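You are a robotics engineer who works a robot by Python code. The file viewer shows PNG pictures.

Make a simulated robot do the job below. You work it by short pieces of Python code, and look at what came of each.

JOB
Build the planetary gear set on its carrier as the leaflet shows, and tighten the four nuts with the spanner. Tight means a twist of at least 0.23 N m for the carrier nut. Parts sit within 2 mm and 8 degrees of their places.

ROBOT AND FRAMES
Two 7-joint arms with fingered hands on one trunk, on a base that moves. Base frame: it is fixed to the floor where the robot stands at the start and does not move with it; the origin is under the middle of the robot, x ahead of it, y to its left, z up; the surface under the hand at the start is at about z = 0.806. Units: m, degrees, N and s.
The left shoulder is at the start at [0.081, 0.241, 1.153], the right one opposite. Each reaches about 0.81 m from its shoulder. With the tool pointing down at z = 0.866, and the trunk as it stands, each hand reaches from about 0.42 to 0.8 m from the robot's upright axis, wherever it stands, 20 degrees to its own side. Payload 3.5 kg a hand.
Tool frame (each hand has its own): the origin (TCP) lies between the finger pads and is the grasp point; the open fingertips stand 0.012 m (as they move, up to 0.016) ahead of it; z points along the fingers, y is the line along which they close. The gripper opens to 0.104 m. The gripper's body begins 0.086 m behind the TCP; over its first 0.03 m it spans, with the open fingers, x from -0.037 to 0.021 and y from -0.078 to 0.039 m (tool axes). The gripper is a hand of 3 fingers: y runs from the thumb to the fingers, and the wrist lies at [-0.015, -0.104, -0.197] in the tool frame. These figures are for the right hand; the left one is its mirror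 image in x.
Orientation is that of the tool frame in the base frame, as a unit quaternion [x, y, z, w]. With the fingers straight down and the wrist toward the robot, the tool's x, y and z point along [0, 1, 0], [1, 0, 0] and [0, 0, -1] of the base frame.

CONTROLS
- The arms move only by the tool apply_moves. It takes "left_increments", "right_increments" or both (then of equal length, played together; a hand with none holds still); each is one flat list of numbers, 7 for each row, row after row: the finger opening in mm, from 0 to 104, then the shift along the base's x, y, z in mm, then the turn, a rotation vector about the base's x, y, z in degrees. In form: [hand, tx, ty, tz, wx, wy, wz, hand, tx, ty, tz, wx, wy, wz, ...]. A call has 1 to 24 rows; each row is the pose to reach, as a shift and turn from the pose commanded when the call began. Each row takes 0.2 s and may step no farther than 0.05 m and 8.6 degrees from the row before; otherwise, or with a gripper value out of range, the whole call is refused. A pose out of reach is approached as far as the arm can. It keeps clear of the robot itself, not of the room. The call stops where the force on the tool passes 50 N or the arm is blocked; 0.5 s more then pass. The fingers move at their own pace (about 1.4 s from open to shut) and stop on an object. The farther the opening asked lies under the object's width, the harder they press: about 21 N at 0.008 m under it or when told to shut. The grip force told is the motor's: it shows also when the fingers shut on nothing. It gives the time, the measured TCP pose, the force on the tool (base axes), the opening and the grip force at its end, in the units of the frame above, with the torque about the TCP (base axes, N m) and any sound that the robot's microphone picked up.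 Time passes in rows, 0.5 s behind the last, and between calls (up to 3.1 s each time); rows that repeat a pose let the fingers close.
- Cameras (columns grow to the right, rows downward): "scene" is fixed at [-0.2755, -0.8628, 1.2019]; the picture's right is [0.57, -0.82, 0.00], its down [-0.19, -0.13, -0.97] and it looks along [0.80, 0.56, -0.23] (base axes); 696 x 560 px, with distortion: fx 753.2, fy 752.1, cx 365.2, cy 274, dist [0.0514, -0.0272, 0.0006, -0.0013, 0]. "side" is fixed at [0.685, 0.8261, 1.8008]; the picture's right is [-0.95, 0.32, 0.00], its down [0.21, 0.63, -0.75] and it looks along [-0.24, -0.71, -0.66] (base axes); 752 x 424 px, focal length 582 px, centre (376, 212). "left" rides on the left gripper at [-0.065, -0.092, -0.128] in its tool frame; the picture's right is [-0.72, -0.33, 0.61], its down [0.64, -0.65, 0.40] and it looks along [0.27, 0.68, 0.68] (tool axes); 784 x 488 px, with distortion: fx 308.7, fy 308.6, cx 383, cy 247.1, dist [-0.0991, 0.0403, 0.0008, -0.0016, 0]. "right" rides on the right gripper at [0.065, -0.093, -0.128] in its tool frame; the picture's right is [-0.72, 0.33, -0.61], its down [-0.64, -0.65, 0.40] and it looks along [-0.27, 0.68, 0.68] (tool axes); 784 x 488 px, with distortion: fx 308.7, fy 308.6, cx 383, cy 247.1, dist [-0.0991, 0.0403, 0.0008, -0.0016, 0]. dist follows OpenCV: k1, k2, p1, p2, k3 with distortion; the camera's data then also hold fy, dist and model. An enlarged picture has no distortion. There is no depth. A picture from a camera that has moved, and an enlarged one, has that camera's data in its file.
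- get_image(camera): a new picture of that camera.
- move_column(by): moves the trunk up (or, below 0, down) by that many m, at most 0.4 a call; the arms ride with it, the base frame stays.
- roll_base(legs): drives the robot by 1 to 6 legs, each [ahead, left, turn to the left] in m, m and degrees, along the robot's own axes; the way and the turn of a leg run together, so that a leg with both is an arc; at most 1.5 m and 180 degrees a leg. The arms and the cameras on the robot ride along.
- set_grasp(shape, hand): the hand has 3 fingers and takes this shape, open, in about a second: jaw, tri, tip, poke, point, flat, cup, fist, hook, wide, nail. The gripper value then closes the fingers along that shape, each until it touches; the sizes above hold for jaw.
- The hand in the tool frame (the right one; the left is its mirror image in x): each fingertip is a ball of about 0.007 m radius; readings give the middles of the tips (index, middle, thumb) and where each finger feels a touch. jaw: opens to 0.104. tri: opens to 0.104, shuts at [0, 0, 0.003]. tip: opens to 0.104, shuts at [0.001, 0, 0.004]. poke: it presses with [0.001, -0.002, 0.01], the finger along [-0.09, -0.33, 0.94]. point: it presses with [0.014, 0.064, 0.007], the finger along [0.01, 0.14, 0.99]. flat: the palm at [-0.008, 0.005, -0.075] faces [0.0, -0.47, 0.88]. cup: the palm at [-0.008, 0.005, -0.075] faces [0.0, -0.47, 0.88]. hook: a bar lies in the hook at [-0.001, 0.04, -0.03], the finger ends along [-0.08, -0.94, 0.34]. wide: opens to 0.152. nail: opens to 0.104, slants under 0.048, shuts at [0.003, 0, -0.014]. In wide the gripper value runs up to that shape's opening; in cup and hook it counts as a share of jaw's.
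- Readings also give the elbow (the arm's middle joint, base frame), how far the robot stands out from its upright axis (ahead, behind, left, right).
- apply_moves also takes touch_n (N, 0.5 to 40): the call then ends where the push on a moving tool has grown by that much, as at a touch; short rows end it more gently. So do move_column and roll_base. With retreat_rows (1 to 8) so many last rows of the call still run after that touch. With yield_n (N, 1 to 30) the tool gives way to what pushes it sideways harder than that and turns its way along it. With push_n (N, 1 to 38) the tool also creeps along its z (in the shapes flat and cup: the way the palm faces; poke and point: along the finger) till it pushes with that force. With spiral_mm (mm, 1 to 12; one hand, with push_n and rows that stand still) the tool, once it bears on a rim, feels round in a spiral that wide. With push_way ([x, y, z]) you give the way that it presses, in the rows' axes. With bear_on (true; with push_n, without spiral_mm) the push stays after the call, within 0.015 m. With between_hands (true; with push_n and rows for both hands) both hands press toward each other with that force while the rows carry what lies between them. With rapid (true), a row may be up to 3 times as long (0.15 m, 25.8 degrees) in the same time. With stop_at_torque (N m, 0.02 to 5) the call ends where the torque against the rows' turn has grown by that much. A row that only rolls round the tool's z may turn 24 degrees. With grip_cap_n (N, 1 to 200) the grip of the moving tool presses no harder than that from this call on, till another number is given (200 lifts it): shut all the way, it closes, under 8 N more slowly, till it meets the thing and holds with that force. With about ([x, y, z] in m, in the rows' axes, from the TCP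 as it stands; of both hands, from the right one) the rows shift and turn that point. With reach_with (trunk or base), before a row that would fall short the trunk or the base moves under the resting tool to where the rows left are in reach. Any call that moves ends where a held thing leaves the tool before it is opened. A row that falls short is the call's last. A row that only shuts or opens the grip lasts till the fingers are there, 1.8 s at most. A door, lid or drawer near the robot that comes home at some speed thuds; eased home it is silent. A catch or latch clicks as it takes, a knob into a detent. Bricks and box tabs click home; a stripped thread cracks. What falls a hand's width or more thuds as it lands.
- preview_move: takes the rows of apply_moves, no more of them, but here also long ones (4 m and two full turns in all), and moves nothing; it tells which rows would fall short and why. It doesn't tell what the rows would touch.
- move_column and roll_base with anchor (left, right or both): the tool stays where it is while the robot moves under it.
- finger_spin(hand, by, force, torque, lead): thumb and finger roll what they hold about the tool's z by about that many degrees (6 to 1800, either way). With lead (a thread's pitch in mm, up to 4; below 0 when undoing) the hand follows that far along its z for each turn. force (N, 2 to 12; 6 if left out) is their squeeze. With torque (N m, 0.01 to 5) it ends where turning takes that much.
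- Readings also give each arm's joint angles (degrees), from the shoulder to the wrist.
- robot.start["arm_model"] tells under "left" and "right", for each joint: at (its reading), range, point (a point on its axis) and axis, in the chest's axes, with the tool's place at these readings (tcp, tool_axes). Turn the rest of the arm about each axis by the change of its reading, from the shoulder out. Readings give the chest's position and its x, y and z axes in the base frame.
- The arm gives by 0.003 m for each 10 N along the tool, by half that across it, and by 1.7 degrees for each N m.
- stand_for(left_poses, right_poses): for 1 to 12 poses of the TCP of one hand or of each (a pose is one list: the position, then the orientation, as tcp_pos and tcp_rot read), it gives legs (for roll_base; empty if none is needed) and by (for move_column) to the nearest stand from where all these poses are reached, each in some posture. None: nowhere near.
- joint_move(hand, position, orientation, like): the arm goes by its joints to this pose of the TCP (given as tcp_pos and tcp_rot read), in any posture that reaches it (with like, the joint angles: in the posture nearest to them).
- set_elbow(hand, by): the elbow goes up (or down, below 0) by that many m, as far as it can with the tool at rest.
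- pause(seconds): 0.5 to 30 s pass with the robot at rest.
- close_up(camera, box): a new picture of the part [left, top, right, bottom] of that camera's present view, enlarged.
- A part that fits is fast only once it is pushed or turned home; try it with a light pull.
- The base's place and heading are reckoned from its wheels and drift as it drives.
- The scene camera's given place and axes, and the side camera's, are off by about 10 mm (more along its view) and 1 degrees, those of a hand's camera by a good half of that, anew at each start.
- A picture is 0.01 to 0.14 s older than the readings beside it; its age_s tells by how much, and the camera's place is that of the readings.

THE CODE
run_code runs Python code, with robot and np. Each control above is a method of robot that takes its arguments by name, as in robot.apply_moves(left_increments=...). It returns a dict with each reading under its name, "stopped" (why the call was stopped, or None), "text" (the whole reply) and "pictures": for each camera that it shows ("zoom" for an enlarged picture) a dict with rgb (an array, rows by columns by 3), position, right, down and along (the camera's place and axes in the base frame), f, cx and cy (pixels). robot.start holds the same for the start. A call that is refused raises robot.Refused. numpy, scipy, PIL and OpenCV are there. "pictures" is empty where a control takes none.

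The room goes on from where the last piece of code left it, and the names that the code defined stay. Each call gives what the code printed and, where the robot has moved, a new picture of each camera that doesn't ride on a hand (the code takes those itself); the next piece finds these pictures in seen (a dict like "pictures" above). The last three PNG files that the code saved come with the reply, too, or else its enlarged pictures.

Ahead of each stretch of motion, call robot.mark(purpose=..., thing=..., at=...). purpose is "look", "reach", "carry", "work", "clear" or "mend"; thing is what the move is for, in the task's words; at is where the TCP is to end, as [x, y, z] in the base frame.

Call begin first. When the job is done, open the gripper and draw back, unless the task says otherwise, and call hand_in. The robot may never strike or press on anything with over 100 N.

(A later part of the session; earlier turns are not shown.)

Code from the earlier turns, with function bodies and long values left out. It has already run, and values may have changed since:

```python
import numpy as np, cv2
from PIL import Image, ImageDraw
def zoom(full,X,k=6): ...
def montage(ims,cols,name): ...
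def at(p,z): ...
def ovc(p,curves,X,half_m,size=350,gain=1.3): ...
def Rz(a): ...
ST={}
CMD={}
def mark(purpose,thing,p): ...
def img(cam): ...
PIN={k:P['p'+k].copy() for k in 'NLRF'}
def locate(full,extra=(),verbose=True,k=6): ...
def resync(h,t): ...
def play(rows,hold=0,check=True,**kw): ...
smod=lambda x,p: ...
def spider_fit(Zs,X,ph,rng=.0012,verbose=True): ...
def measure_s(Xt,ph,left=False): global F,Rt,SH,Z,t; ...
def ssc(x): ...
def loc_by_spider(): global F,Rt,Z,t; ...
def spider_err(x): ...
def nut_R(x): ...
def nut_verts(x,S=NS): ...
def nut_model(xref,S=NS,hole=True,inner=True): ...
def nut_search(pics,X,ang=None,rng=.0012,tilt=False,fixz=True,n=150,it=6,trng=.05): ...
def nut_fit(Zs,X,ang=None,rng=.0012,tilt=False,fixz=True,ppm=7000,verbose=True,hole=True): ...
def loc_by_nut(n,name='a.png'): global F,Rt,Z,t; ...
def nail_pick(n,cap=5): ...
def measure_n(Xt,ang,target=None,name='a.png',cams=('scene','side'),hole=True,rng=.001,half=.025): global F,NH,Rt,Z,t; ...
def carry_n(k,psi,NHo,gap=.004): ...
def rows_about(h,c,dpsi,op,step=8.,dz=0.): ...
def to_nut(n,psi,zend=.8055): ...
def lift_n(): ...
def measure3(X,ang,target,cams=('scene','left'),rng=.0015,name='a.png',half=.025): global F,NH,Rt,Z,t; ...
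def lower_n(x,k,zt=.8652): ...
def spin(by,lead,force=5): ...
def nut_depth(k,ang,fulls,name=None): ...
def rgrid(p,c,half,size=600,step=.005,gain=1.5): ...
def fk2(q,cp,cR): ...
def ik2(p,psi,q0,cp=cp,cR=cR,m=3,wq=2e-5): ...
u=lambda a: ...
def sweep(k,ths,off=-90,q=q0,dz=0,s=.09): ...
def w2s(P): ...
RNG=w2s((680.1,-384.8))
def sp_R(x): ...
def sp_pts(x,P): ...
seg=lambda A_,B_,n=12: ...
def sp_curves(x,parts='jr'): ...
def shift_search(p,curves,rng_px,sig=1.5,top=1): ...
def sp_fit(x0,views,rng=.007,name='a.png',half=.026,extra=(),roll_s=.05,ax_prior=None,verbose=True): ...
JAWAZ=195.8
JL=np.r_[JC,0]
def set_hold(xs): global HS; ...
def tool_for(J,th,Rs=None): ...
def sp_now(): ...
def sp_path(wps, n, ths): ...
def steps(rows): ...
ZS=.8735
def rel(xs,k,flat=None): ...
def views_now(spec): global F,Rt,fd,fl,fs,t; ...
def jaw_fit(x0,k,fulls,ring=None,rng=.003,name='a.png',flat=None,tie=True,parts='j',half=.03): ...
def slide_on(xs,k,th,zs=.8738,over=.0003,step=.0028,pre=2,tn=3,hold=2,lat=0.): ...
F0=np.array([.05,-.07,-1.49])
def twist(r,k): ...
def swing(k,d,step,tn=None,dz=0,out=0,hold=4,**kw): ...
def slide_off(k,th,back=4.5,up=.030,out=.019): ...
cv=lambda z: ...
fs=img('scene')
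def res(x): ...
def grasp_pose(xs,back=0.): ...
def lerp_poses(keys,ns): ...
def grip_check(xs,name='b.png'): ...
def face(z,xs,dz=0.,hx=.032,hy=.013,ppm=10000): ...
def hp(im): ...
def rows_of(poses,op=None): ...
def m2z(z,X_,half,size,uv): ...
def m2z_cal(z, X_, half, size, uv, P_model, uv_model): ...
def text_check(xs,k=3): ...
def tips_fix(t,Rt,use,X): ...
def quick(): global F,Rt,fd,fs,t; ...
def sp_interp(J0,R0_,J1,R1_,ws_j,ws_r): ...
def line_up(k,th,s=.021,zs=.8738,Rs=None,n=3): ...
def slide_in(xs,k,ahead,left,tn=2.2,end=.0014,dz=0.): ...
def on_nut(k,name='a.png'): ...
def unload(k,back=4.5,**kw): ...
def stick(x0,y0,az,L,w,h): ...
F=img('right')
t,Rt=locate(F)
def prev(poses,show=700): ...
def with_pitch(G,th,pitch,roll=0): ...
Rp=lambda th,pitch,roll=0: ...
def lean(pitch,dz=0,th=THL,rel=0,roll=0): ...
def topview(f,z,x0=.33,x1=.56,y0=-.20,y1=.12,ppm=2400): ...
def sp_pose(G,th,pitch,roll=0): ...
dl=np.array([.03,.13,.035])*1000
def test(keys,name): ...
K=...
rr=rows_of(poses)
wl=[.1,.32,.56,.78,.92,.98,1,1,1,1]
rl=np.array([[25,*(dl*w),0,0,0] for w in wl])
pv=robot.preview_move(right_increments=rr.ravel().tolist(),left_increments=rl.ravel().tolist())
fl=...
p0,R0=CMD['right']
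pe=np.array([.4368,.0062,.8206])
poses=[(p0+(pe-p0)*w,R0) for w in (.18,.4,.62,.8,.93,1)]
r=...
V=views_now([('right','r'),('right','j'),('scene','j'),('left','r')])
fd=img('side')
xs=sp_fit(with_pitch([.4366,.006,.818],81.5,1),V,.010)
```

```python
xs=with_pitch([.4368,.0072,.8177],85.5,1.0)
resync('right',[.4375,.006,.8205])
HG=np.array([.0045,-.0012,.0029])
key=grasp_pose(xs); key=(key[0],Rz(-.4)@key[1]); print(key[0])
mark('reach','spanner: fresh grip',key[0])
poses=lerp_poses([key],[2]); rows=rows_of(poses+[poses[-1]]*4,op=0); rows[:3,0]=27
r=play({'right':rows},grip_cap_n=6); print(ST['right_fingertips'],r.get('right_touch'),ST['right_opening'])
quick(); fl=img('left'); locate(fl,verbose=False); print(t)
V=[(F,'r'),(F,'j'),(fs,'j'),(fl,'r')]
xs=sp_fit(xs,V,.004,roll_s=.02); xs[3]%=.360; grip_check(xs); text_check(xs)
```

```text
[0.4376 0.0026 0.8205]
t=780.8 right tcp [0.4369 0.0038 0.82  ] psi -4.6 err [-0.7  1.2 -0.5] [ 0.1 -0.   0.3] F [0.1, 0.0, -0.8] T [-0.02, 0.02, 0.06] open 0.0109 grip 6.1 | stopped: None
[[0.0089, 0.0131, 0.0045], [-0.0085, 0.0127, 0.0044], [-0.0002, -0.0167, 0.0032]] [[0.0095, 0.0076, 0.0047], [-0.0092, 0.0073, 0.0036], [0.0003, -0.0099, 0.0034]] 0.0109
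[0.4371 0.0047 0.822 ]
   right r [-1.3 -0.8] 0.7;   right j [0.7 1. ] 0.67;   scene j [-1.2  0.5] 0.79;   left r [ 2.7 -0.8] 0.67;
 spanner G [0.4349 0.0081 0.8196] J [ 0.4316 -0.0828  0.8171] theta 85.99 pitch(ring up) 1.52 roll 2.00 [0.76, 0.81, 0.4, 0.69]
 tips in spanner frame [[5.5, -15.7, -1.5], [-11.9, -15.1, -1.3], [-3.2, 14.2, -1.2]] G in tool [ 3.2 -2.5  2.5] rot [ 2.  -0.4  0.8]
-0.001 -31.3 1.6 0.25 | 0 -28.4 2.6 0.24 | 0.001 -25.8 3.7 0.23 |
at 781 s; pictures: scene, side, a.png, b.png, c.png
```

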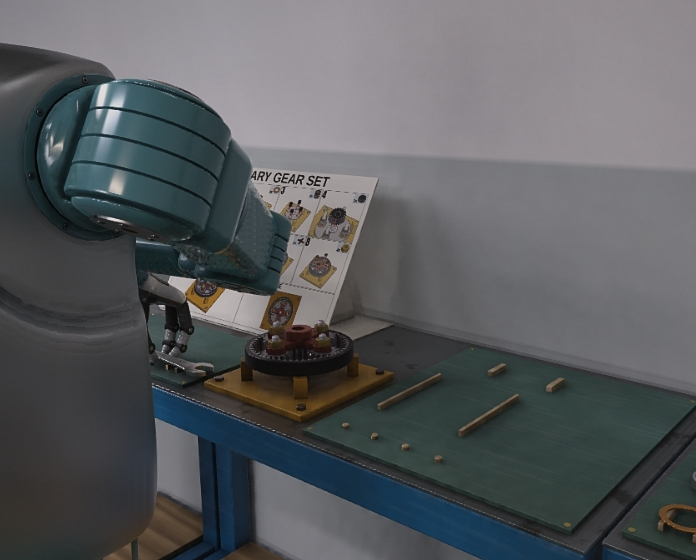

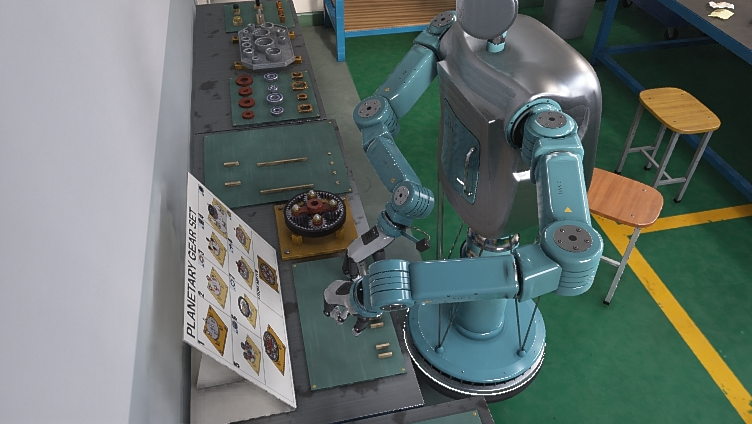

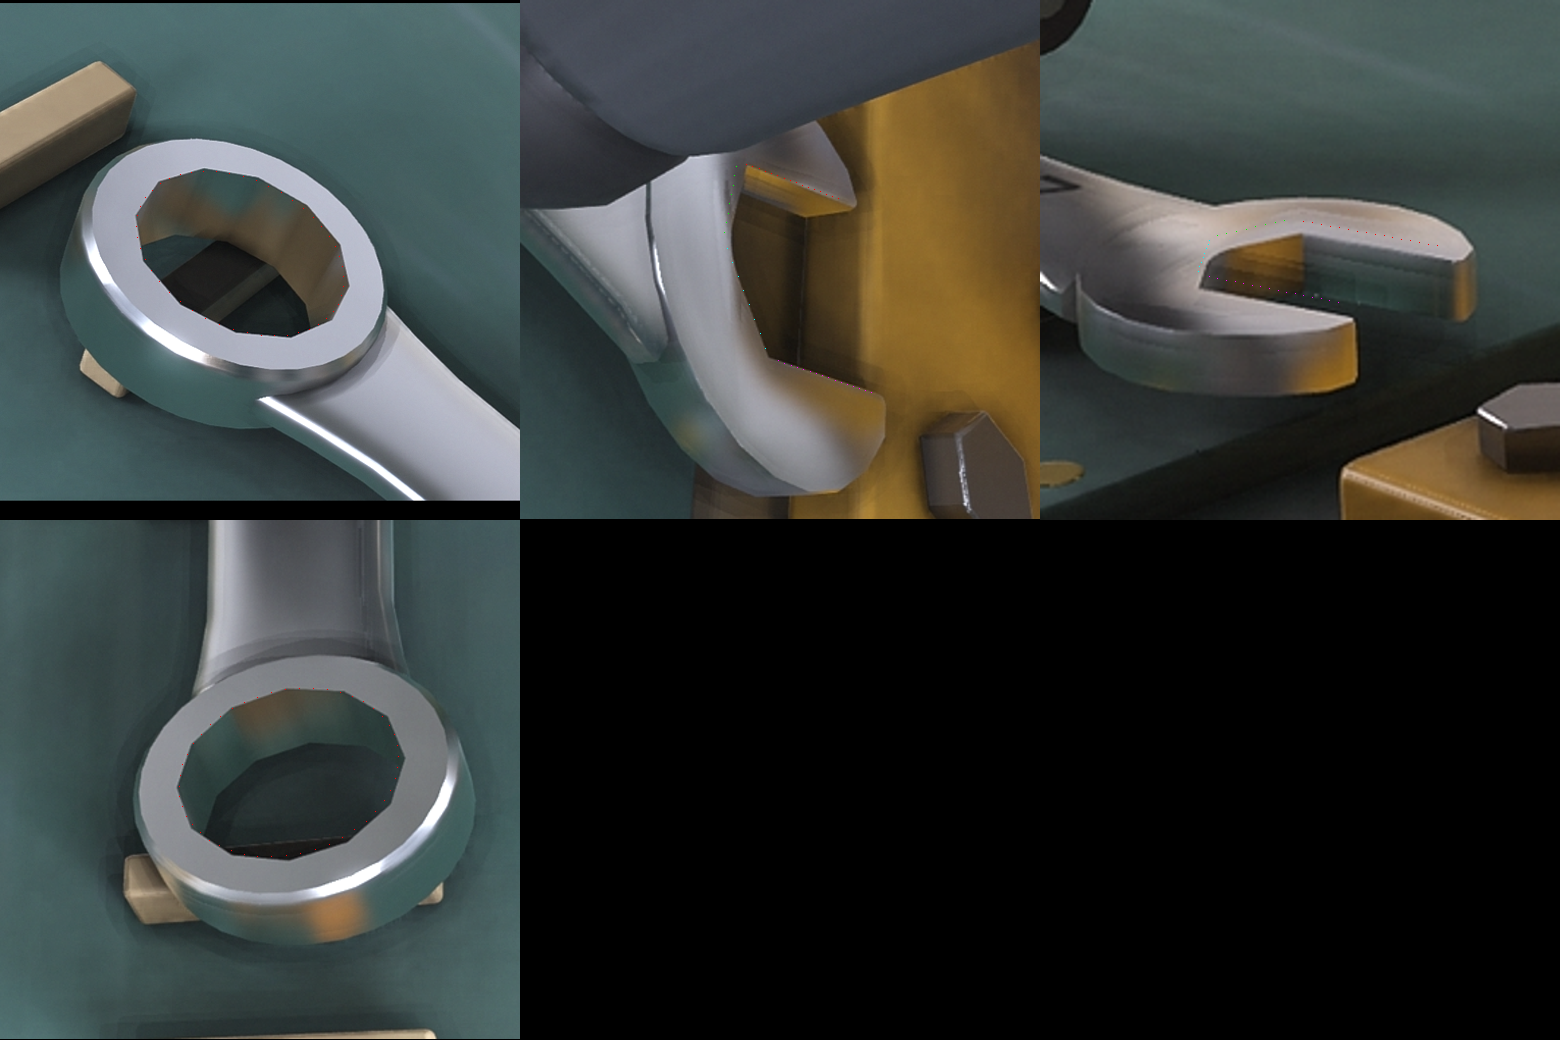

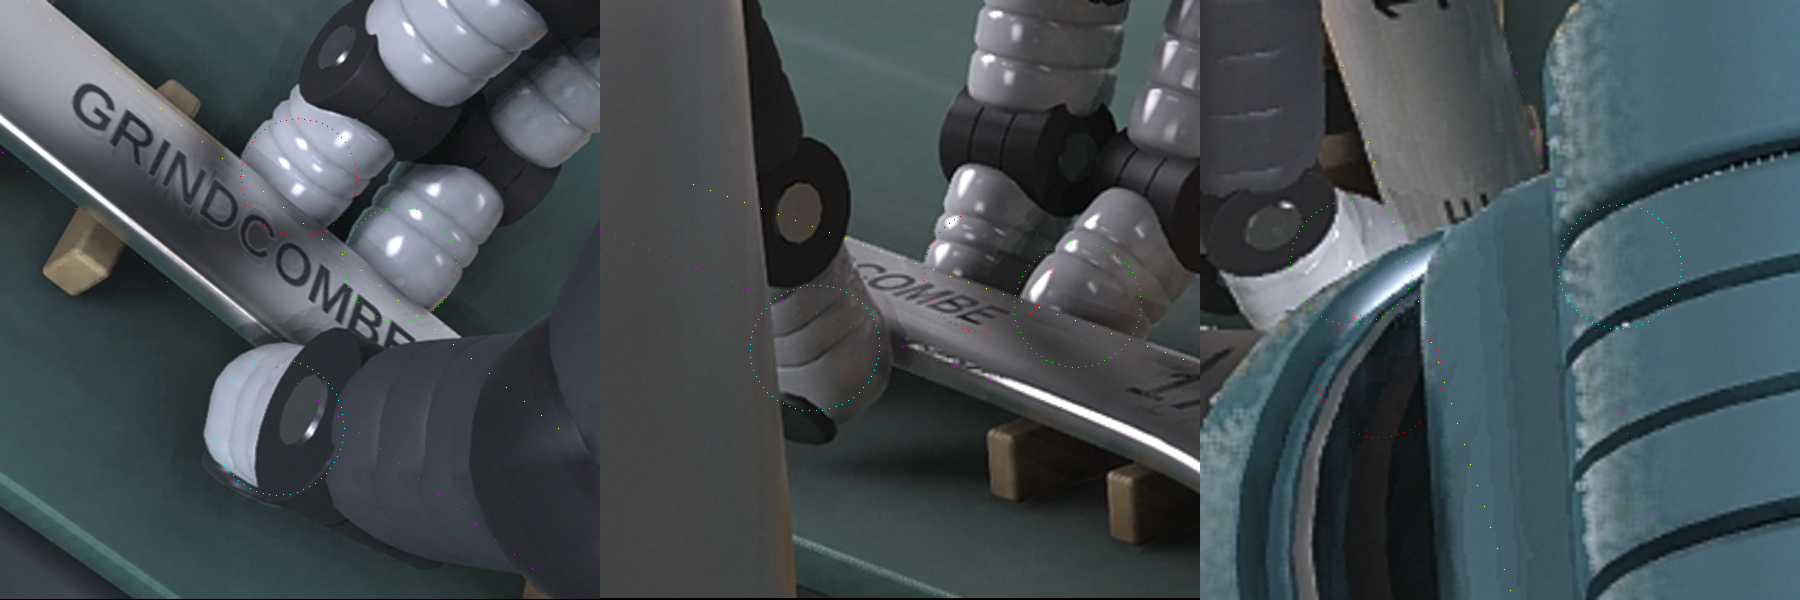

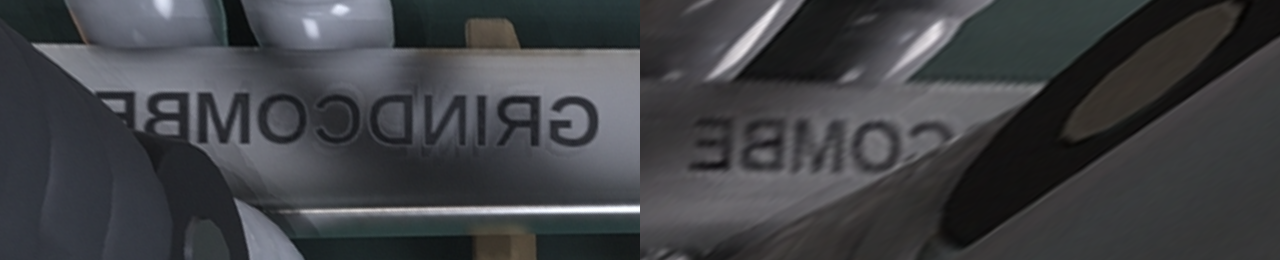

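```python
xs=with_pitch([.4349,.0075,.8177],85.9,1.2); resync('right',[.4371,.0041,.8202]); set_hold(xs)
TH=117.8; aj=TH+JAWAZ
pe,Re=tool_for(at(PIN['N'],.882)-.031*u(aj),TH)
p0,R0=CMD['right']
path=sp_path([p0,at(p0,.872)+[0,-.003,0],at(pe,.889)+[.008,.02,0],pe],15,(85.9,TH)); print(steps(rows_of(path)))
for p,R in path[::2]:
    Rs=R@HS[1]; G=p+R@HS[0]; print(G.round(3),(G+Rs@JL).round(3),(G+Rs@np.r_[RNG,0]).round(3))
pv=prev(path,200)
if 'every row' in pv['text']:
    mark('carry','spanner to the near nut',pe)
    r=play({'right':rows_of(path+[path[-1]]*2)},grip_cap_n=7); print(ST['right_fingertips'],r.get('right_touch'),ST['right_opening'])
    V=views_now([('right','r'),('scene','j'),('side','j'),('side','r')]); resync('right',t)
    xs=sp_fit(sp_now(),V,.008); xs[3]%=.360; rel(xs,'N'); grip_check(xs)
```

```text
(np.float64(18.3), np.float64(5.3))
[0.435 0.007 0.82 ] [ 0.432 -0.084  0.818] [0.442 0.101 0.822]
[0.435 0.007 0.834] [ 0.432 -0.084  0.832] [0.442 0.1   0.836]
[0.435 0.006 0.851] [ 0.432 -0.085  0.849] [0.442 0.099 0.853]
[0.433 0.002 0.867] [ 0.434 -0.09   0.865] [0.437 0.095 0.869]
[ 0.421 -0.026  0.875] [ 0.438 -0.115  0.874] [0.409 0.067 0.876]
[ 0.407 -0.059  0.881] [ 0.439 -0.144  0.881] [0.378 0.03  0.882]
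[ 0.393 -0.092  0.884] [ 0.438 -0.171  0.884] [ 0.35  -0.008  0.884]
[ 0.387 -0.106  0.882] [ 0.433 -0.185  0.882] [ 0.344 -0.023  0.882]
every row is in reach
right fingertips at the last pose, as now bent (base frame): [[0.399, -0.094, 0.881], [0.407, -0.11, 0.882], [0.378, -0.116, 0.883]]
t=784.3 right tcp [ 0.3916 -0.1087  0.8865] psi 27.1 err [ 0.6 -0.9  1.9] [-0.3 -0.   0.1] F [0.7, -0.2, -1.8] T [0.02, -0.02, -0.02] open 0.0113 grip 6.9 | stopped: None
[[0.0095, 0.012, 0.0036], [-0.0073, 0.0131, 0.004], [-0.0002, -0.0167, 0.0032]] [[0.0091, 0.0076, 0.0041], [-0.0078, 0.0083, 0.0042], [-0.0003, -0.0101, 0.0033]] 0.0113
loc ['dL_nr', 'N', 'R'] maxres 0.3 stn [-1.1  0.3 -1.6] [ 0.11  0.02 -0.14] tool [ 0.3906 -0.1092  0.8848] minus cmd [-0.3 -1.4  0.2] [-0.14  0.19  0.04]
   right r [-0.5 -0.2] 0.61;   scene j [0.8 1.3] 0.77;   side j [-0.5  1. ] 0.6;   side r [ 0.3 -0.8] 0.52;
 spanner G [ 0.3868 -0.1075  0.882 ] J [ 0.4333 -0.1857  0.88  ] theta 118.76 pitch(ring up) 1.20 roll 1.62 [0.78, 0.81, 0.75, 0.82]
 nut ahead 30.07 left -0.60 up -6.54 mm; jaw minus nut 0.96 deg
 tips in spanner frame [[5.7, -14.8, -0.6], [-11.1, -15.4, -0.6], [-3.1, 14.1, -0.7]] G in tool [ 3.3 -2.6  2.8] rot [ 1.4 -1.4  1.7]
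at 784 s; pictures: scene, side, a.png, b.png
```

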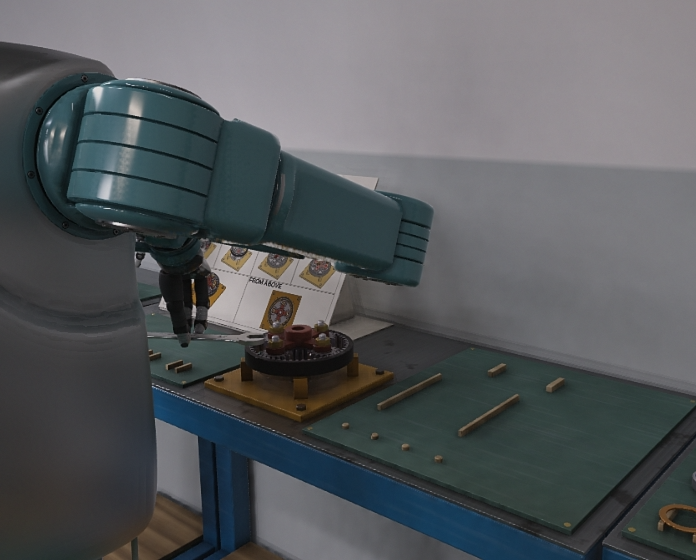

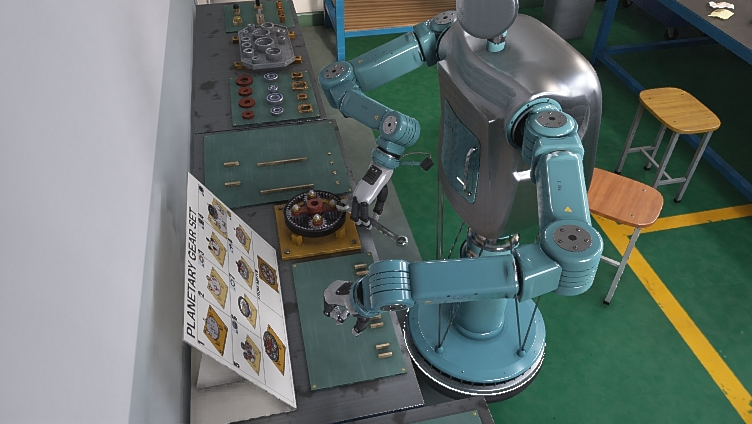

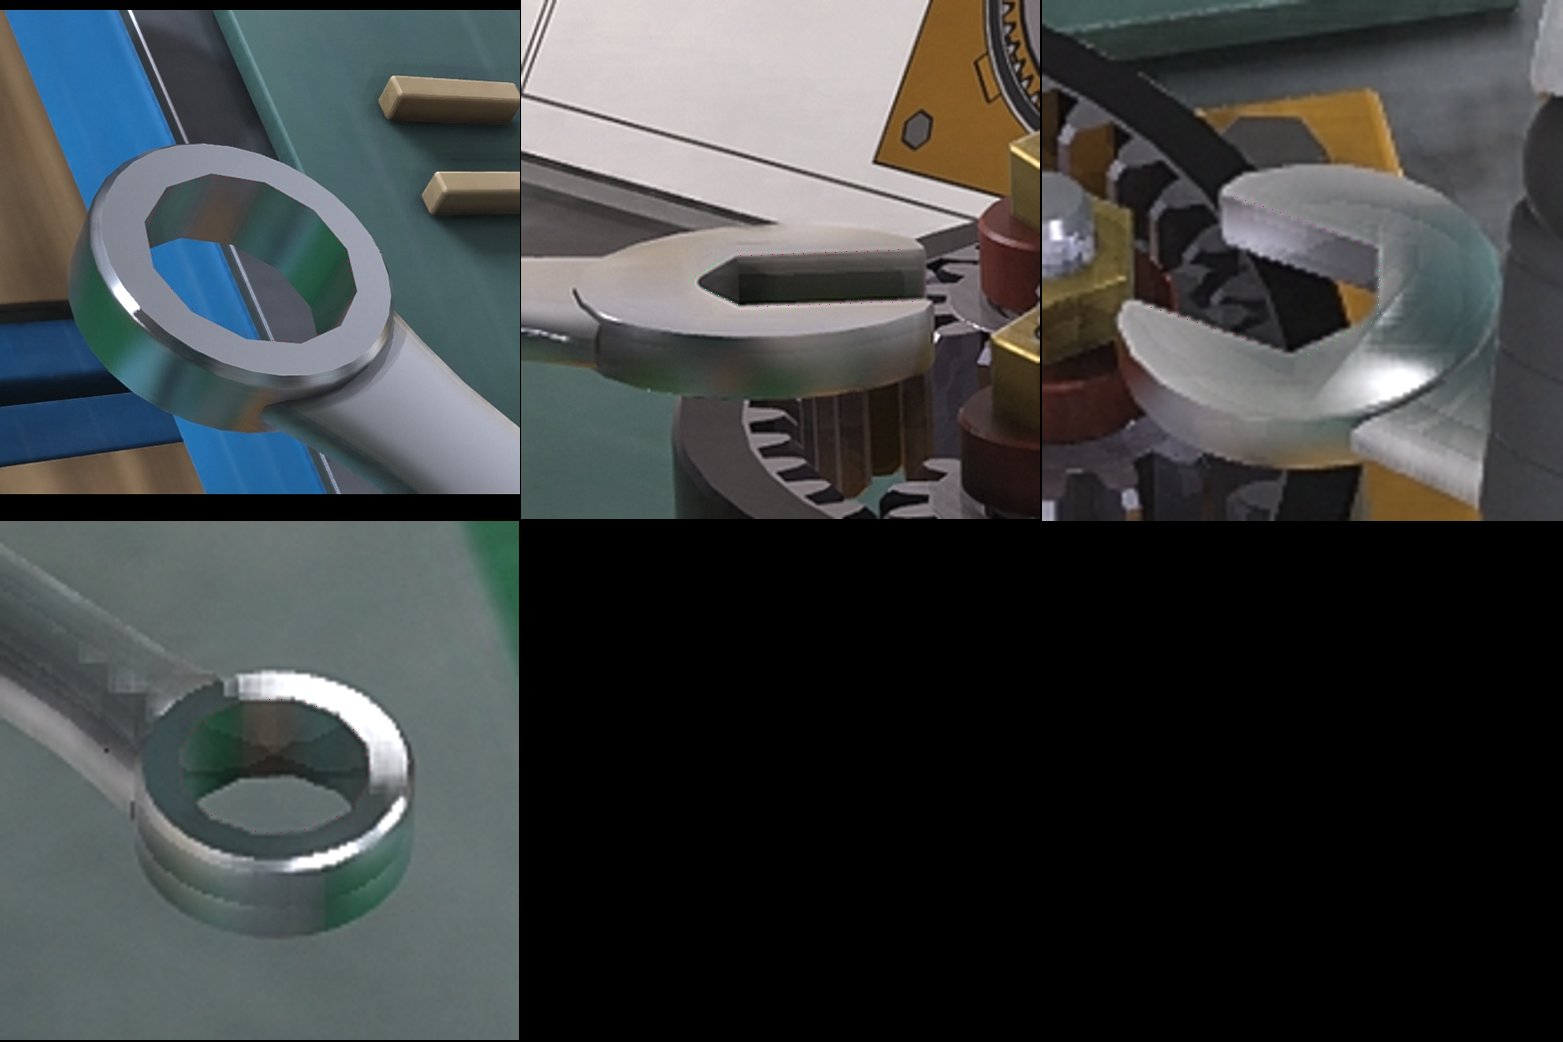

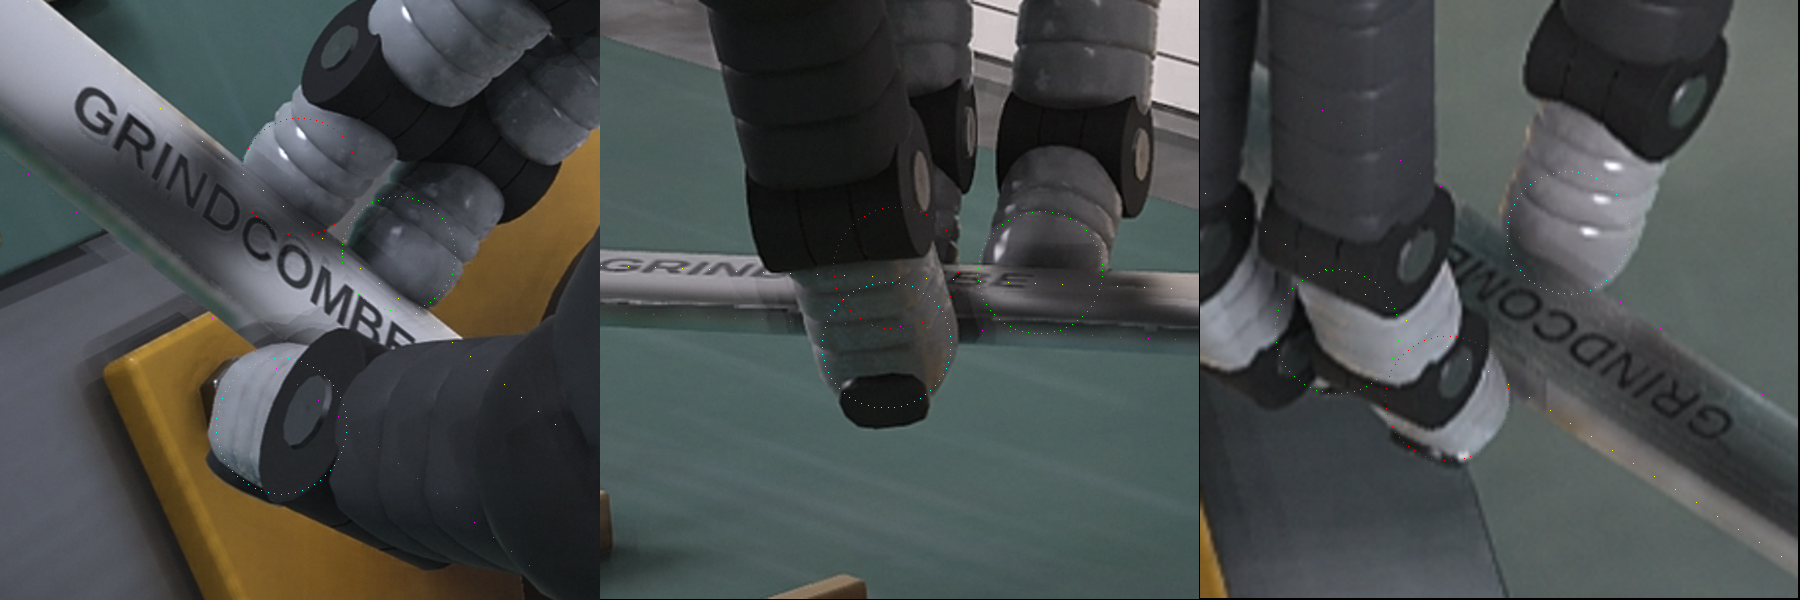

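```python
def unroll(xs,b=1.7):
    R=sp_R(xs); return with_pitch(xs[:3],xs[3]*1000,np.degrees(R[2,0]),np.degrees(R[2,1])-b)
set_hold(unroll(xs))
mark('work','near nut: spanner on and tighten',tool_for(at(PIN['N'],ZS),117.8)[0])
r=line_up('N',117.8,s=.022,zs=.8743,n=3)
V=views_now([('right','r'),('scene','j'),('side','j'),('side','r')]); resync('right',t)
xs=sp_fit(sp_now(),V,.004); xs[3]%=.360; rel(xs,'N')
xj=jaw_fit(xs,'N',[fs,fd],ring=[F,fd],name='b.png')
```

```text
t=785.5 right tcp [ 0.3991 -0.1135  0.8786] psi 26.1 err [1.7 0.8 1.5] [0.1 0.1 0.1] F [0.5, -0.2, -1.8] T [-0.05, 0.04, 0.0] open 0.0113 grip 7.3 | stopped: None
[[0.0095, 0.012, 0.0036], [-0.0073, 0.0131, 0.004], [-0.0002, -0.0167, 0.0032]] [[0.0094, 0.0069, 0.0048], [-0.0082, 0.0078, 0.0042], [-0.0002, -0.0102, 0.0028]] [0.2, -0.18, -1.21]
loc ['dL_nr', 'N', 'R'] maxres 0.7 stn [-2.3  0.1 -2.1] [ 0.11  0.06 -0.  ] tool [ 0.3972 -0.114   0.878 ] minus cmd [-0.2  0.4  0.9] [0.32 0.25 0.17]
   right r [ 0.2 -0.3] 0.71;   scene j [0.2 0.5] 0.76;   side j [-0.2  0.2] 0.58;   side r [0. 0.] 0.39;
 spanner G [ 0.3934 -0.1122  0.8752] J [ 0.4388 -0.1911  0.8745] theta 117.94 pitch(ring up) 0.39 roll 1.65 [0.76, 0.85, 0.88, 0.84]
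 nut ahead 22.36 left -0.38 up -0.98 mm; jaw minus nut 0.14 deg
  tie scene [ 0.   -0.17] 0.44; jaw [0.2 0.3] 0.79
  tie side [ 0.   -0.17] 0.46; jaw [0.  0.2] 0.57
  ring right [0. 0.] 0.69
  ring side [0.  0.2] 0.43
 spanner G [ 0.3936 -0.1124  0.8741] J [ 0.4391 -0.1913  0.8741] theta 117.97 pitch(ring up) -0.11 roll 1.95 [1.0, 0.9, 0.08, 0.18]
 nut ahead 22.03 left -0.46 up -0.63 mm; jaw minus nut 0.17 deg
at 785 s; pictures: scene, side, a.png, b.png
```

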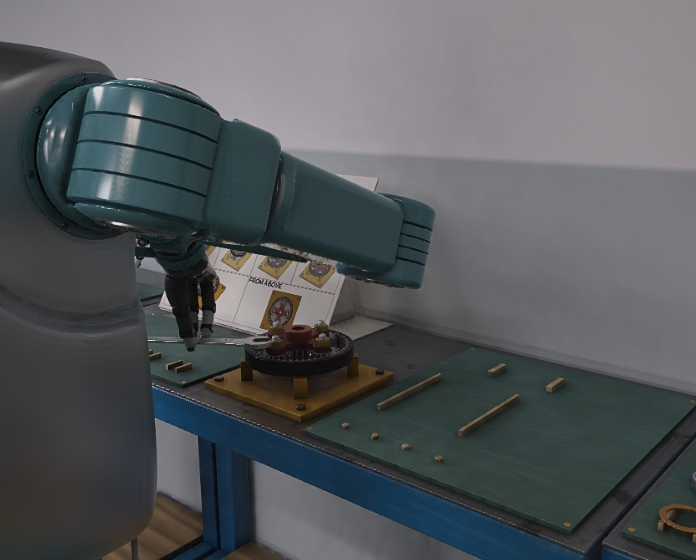

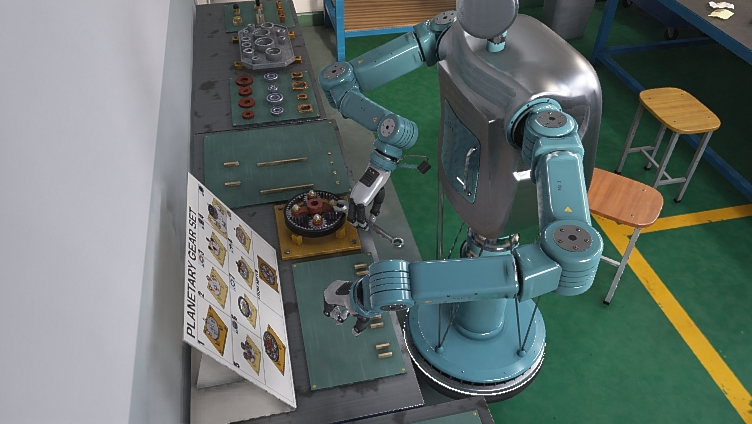

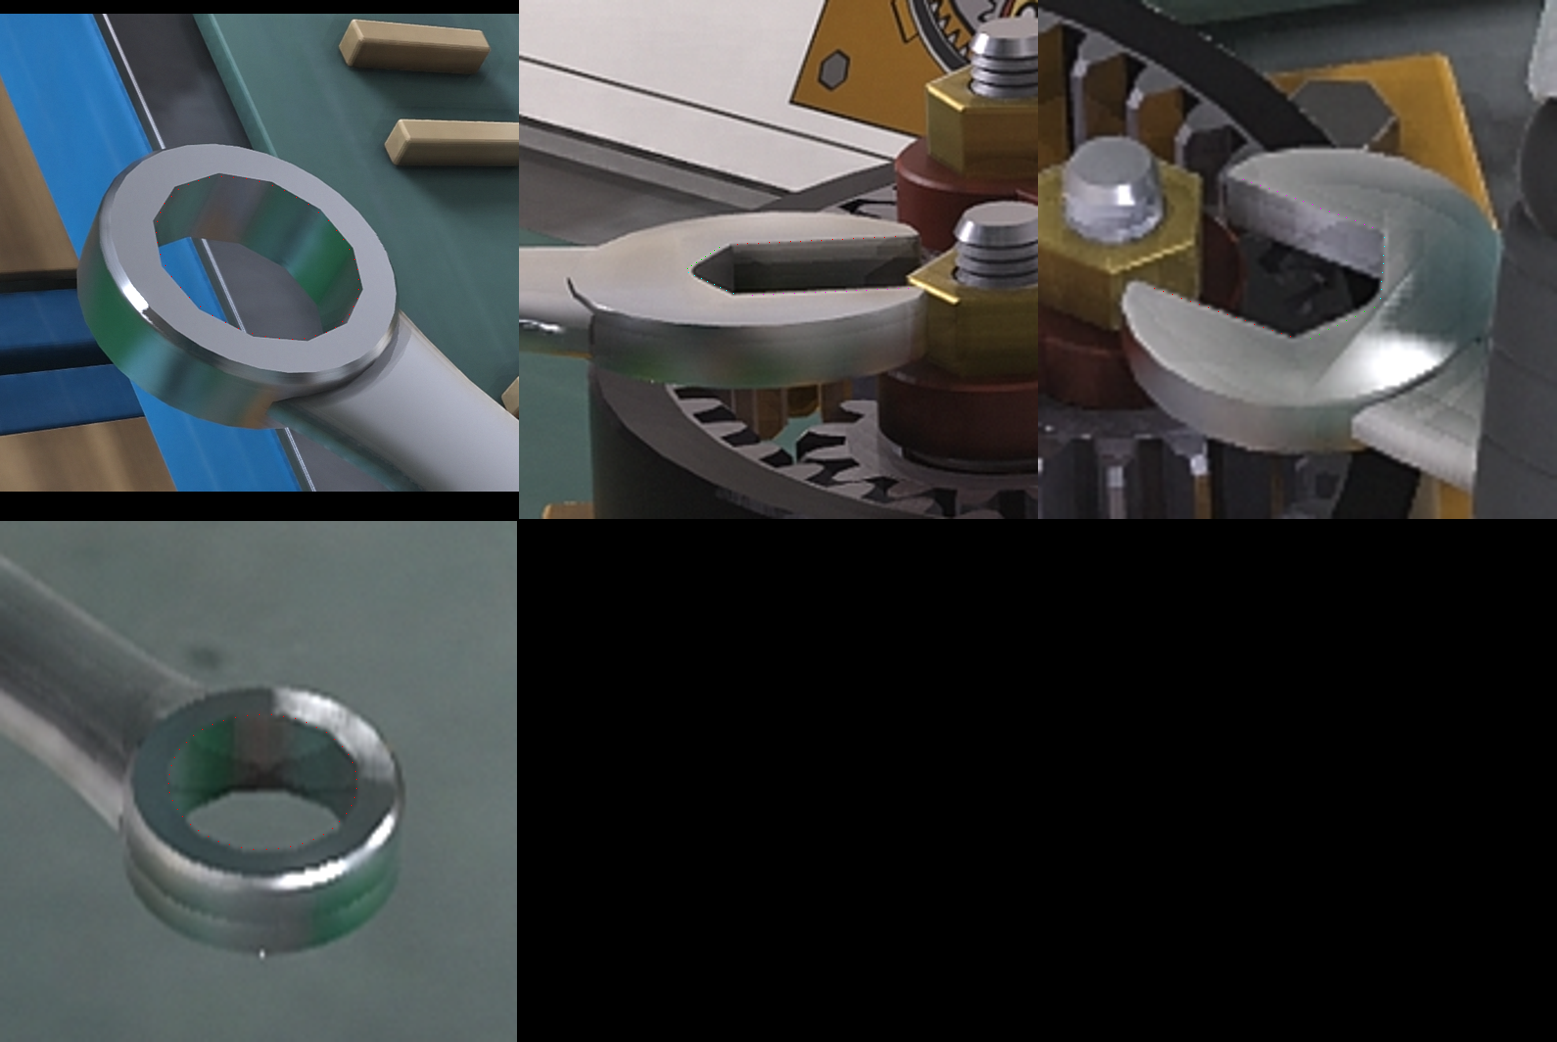

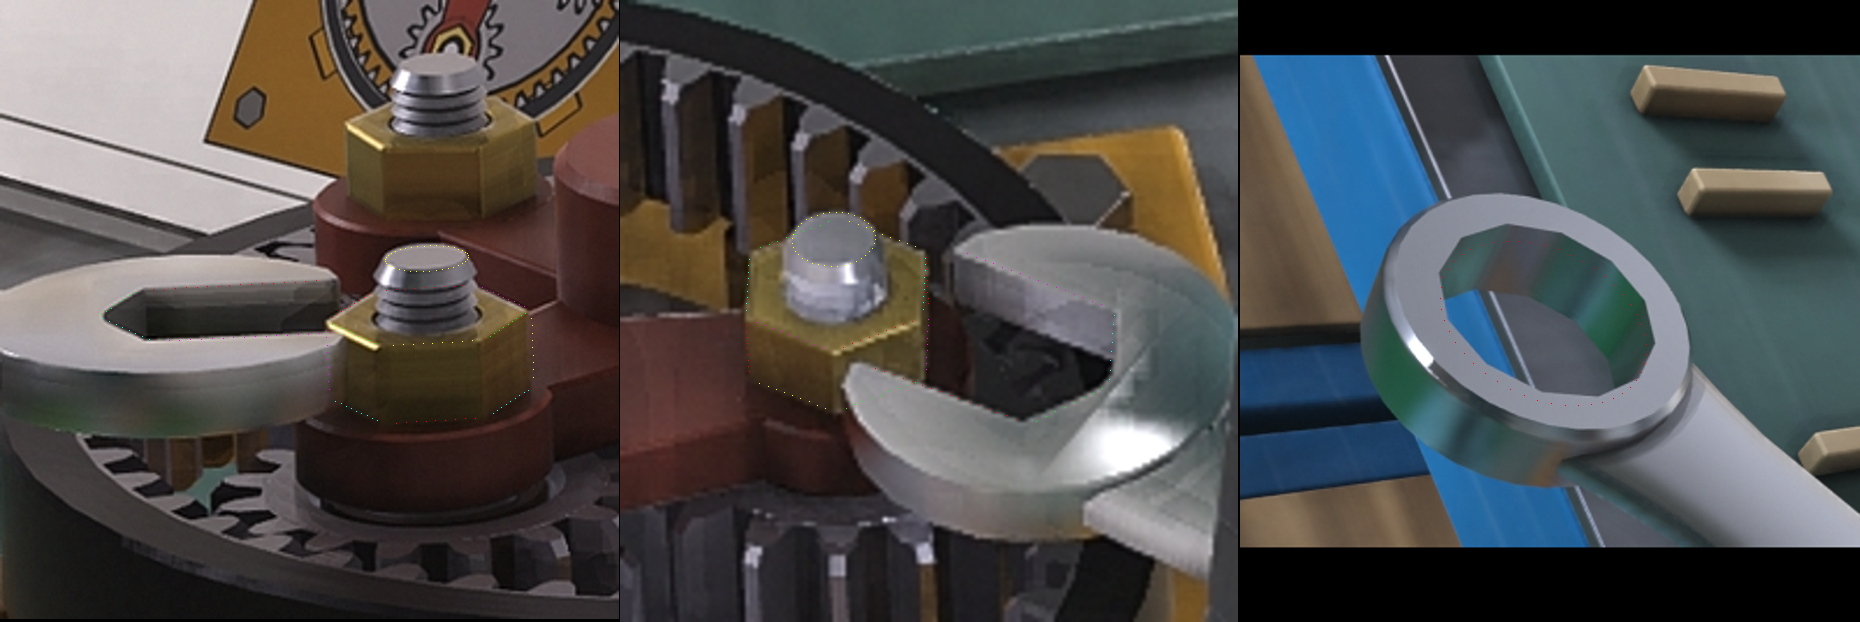

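```python
set_hold(unroll(xs))
r=slide_in(xs,'N',.0222,-.0004,tn=2.2,end=.0018,dz=-.0006)
V=views_now([('right','r'),('scene','j'),('side','j'),('side','r')]); resync('right',t)
xs=sp_fit(sp_now(),V,.003); xs[3]%=.360; rel(xs,'N'); on_nut('N','b.png')
```

```text
t=788.0 right tcp [ 0.4115 -0.1269  0.8769] psi 26.1 err [ 0.5  2.1 -0.5] [0.1 0.1 0.1] F [0.5, -0.9, -0.9] T [-0.02, 0.01, -0.01] open 0.0116 grip 6.8 | stopped: None
[[0.0081, 0.0116, 0.0049], [-0.0094, 0.0121, 0.0041], [-0.0005, -0.0144, 0.0032]] [[0.0096, 0.008, 0.0037], [-0.009, 0.0076, 0.0042], [0.0003, -0.0099, 0.0027]] [-0.27, 0.28, -1.33]
loc ['dL_nr', 'N', 'R'] maxres 0.4 stn [-2.4  0.9 -1. ] [ 0.11  0.05 -0.04] tool [ 0.4119 -0.1278  0.8767] minus cmd [ 0.9  1.2 -0.8] [0.24 0.23 0.13]
   right r [ 1.3 -0.8] 0.75;   scene j [0.3 1.2] 0.55;   side j [0.3 0. ] 0.53;   side r [-0.7  0.3] 0.42;
 spanner G [ 0.4082 -0.1262  0.8735] J [ 0.4523 -0.2058  0.8721] theta 117.01 pitch(ring up) 0.86 roll 0.90 [0.86, 0.71, 0.83, 0.92]
 nut ahead 2.41 left 0.05 up 1.45 mm; jaw minus nut -0.79 deg
at 788 s; pictures: scene, side, a.png, b.png
```

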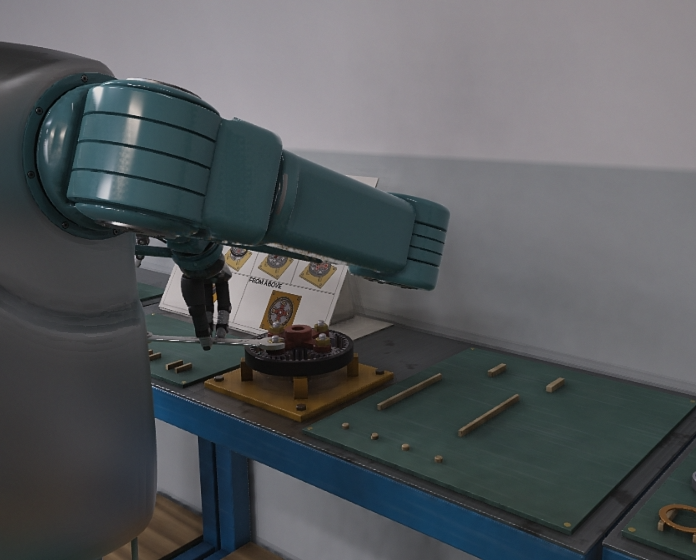

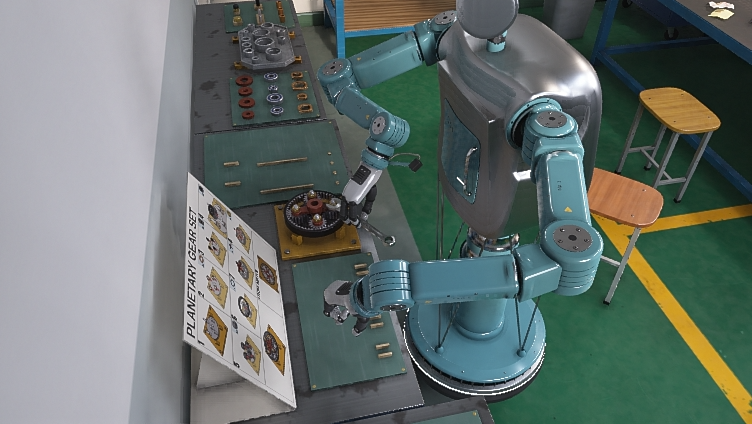

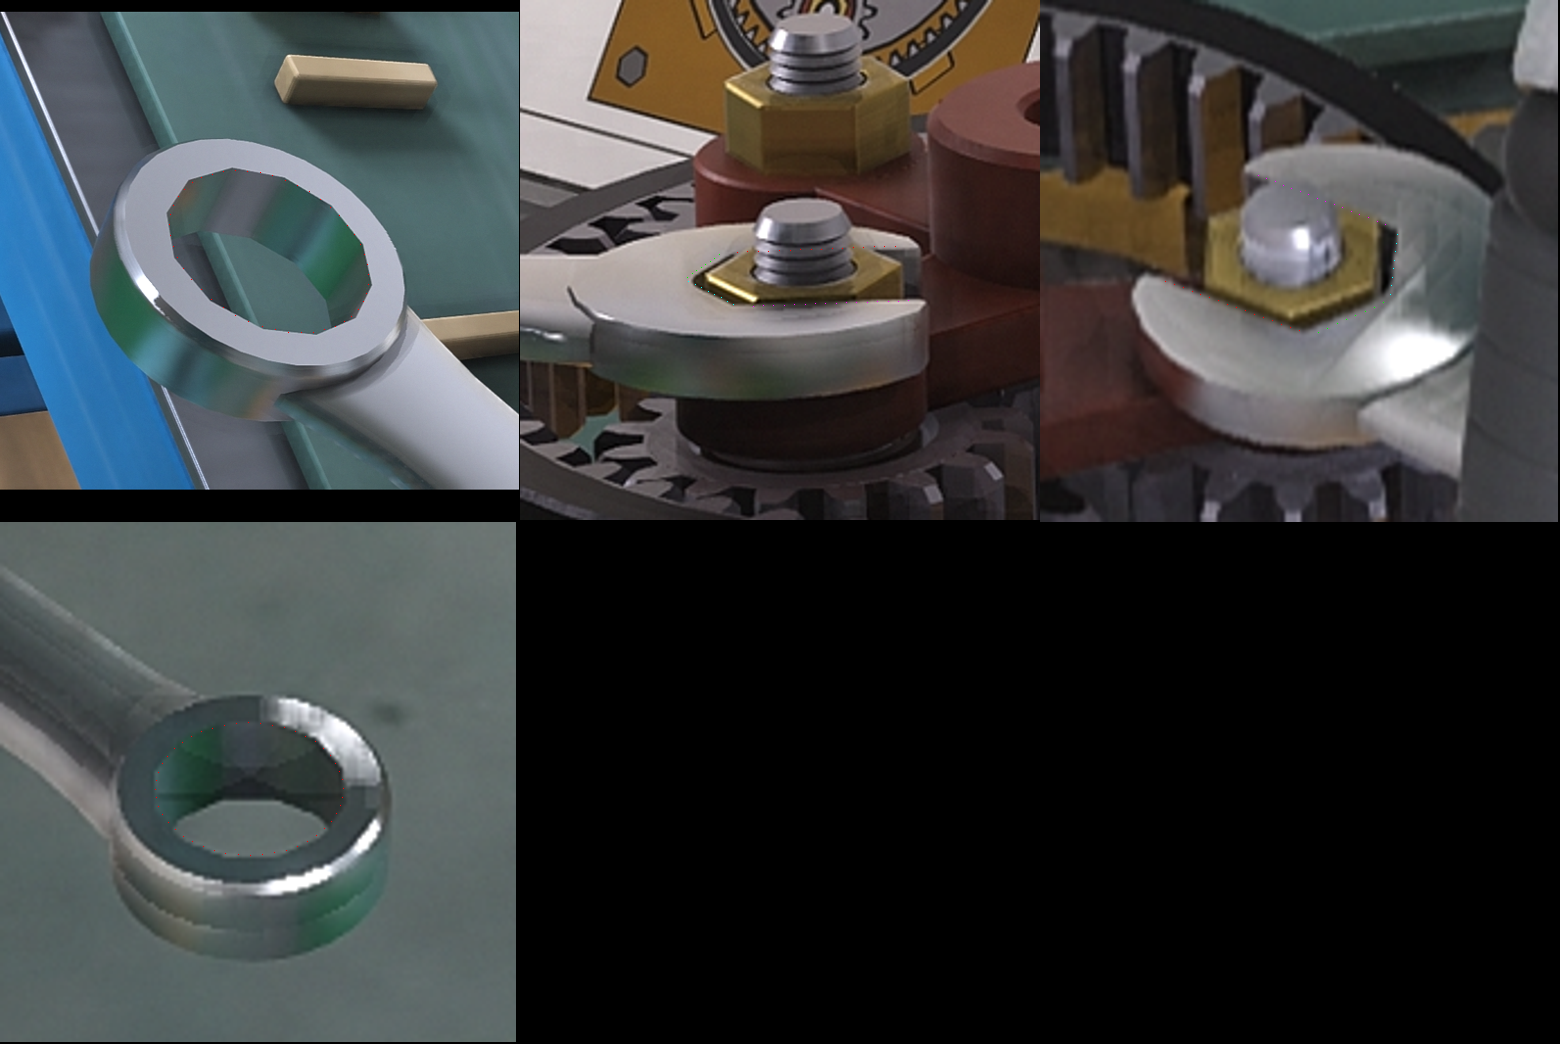

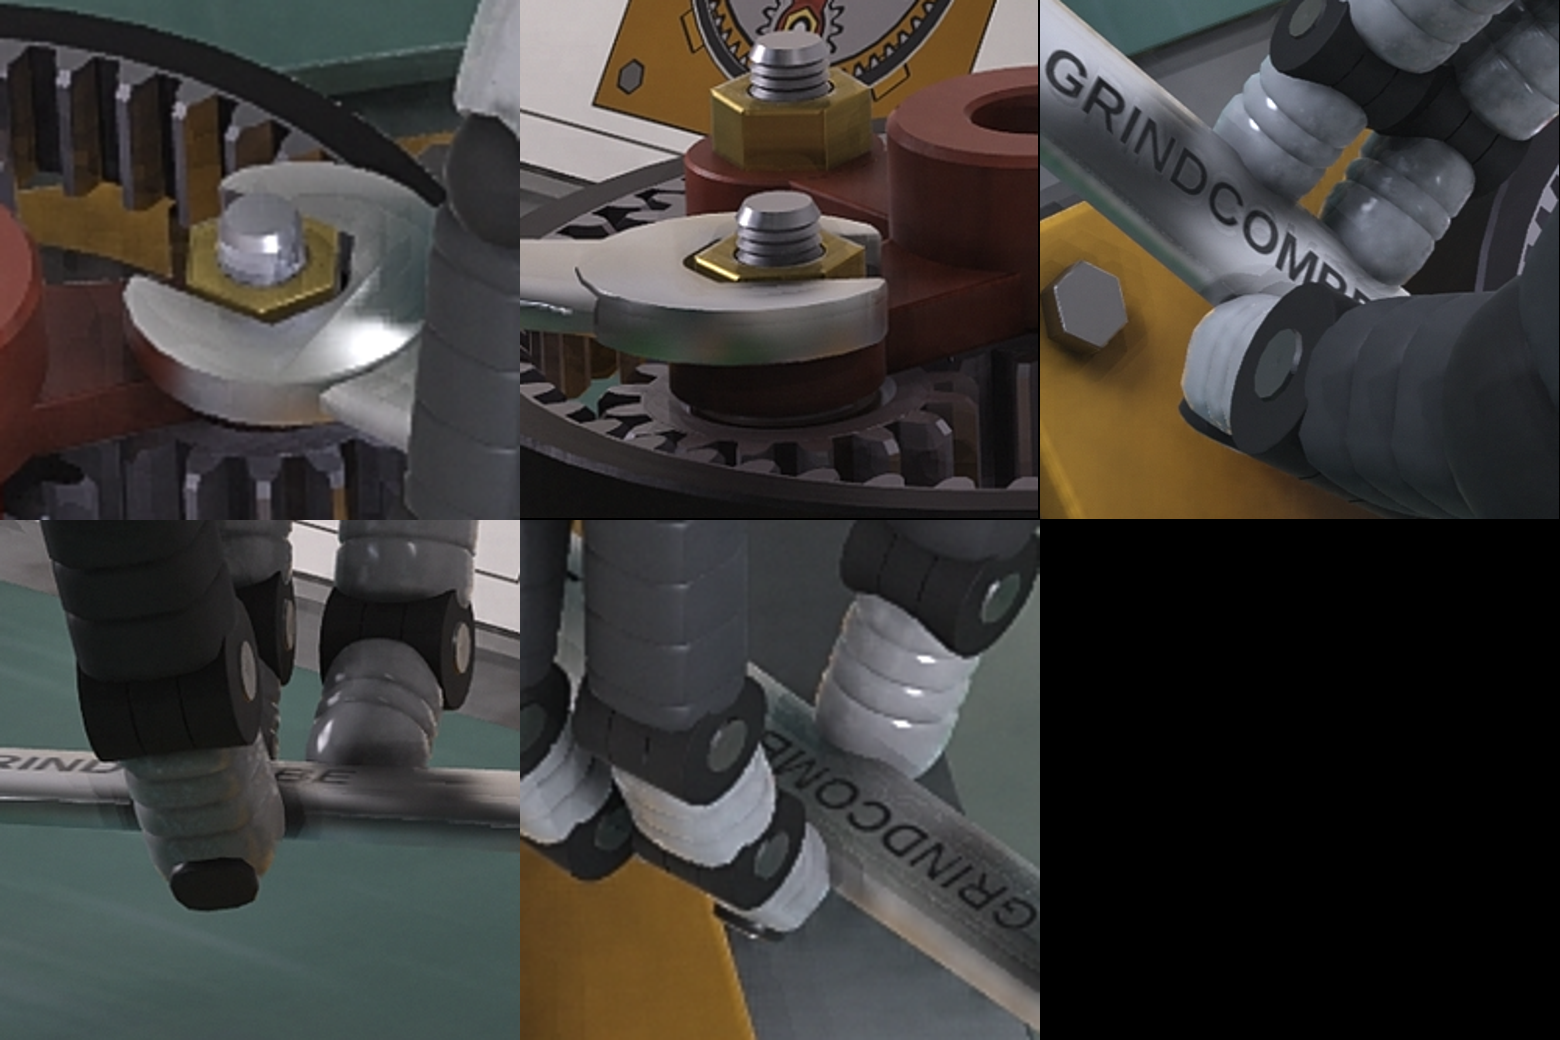

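```python
print(F0)
r=swing('N',42,3.0,tn=6,dz=-.0004,out=-.0004,hold=4); print(ST['right_fingertips'],r.get('right_touch'),r.get('right_mean force'),ST['right_joint angles'])
quick(); on_nut('N','b.png')
```

```text
[ 0.05 -0.07 -1.49]
t=791.8 right tcp [ 0.477  -0.1201  0.8774] psi -15.8 err [1.  0.4 1.1] [0.  0.  0.1] F [0.0, 1.2, -0.2] T [0.05, 0.01, -0.02] open 0.01 grip 6.3 | stopped: None
 lever 89.8 az 75.8 | radial 1.69 tangential 1.15 up 0.20 | twist 0.103 + -0.02 (mean) 
[[0.0083, 0.0107, 0.0039], [-0.0098, 0.011, 0.0031], [-0.0002, -0.0152, 0.003]] [[0.0079, 0.007, 0.0034], [-0.0087, 0.0063, 0.0033], [-0.0014, -0.0115, 0.0031]] [-0.65, 1.85, -1.29] [82.6, -3.5, -87.9, 91.9, 37.5, -106.2, 103.8]
at 792 s; pictures: scene, side, b.png
```

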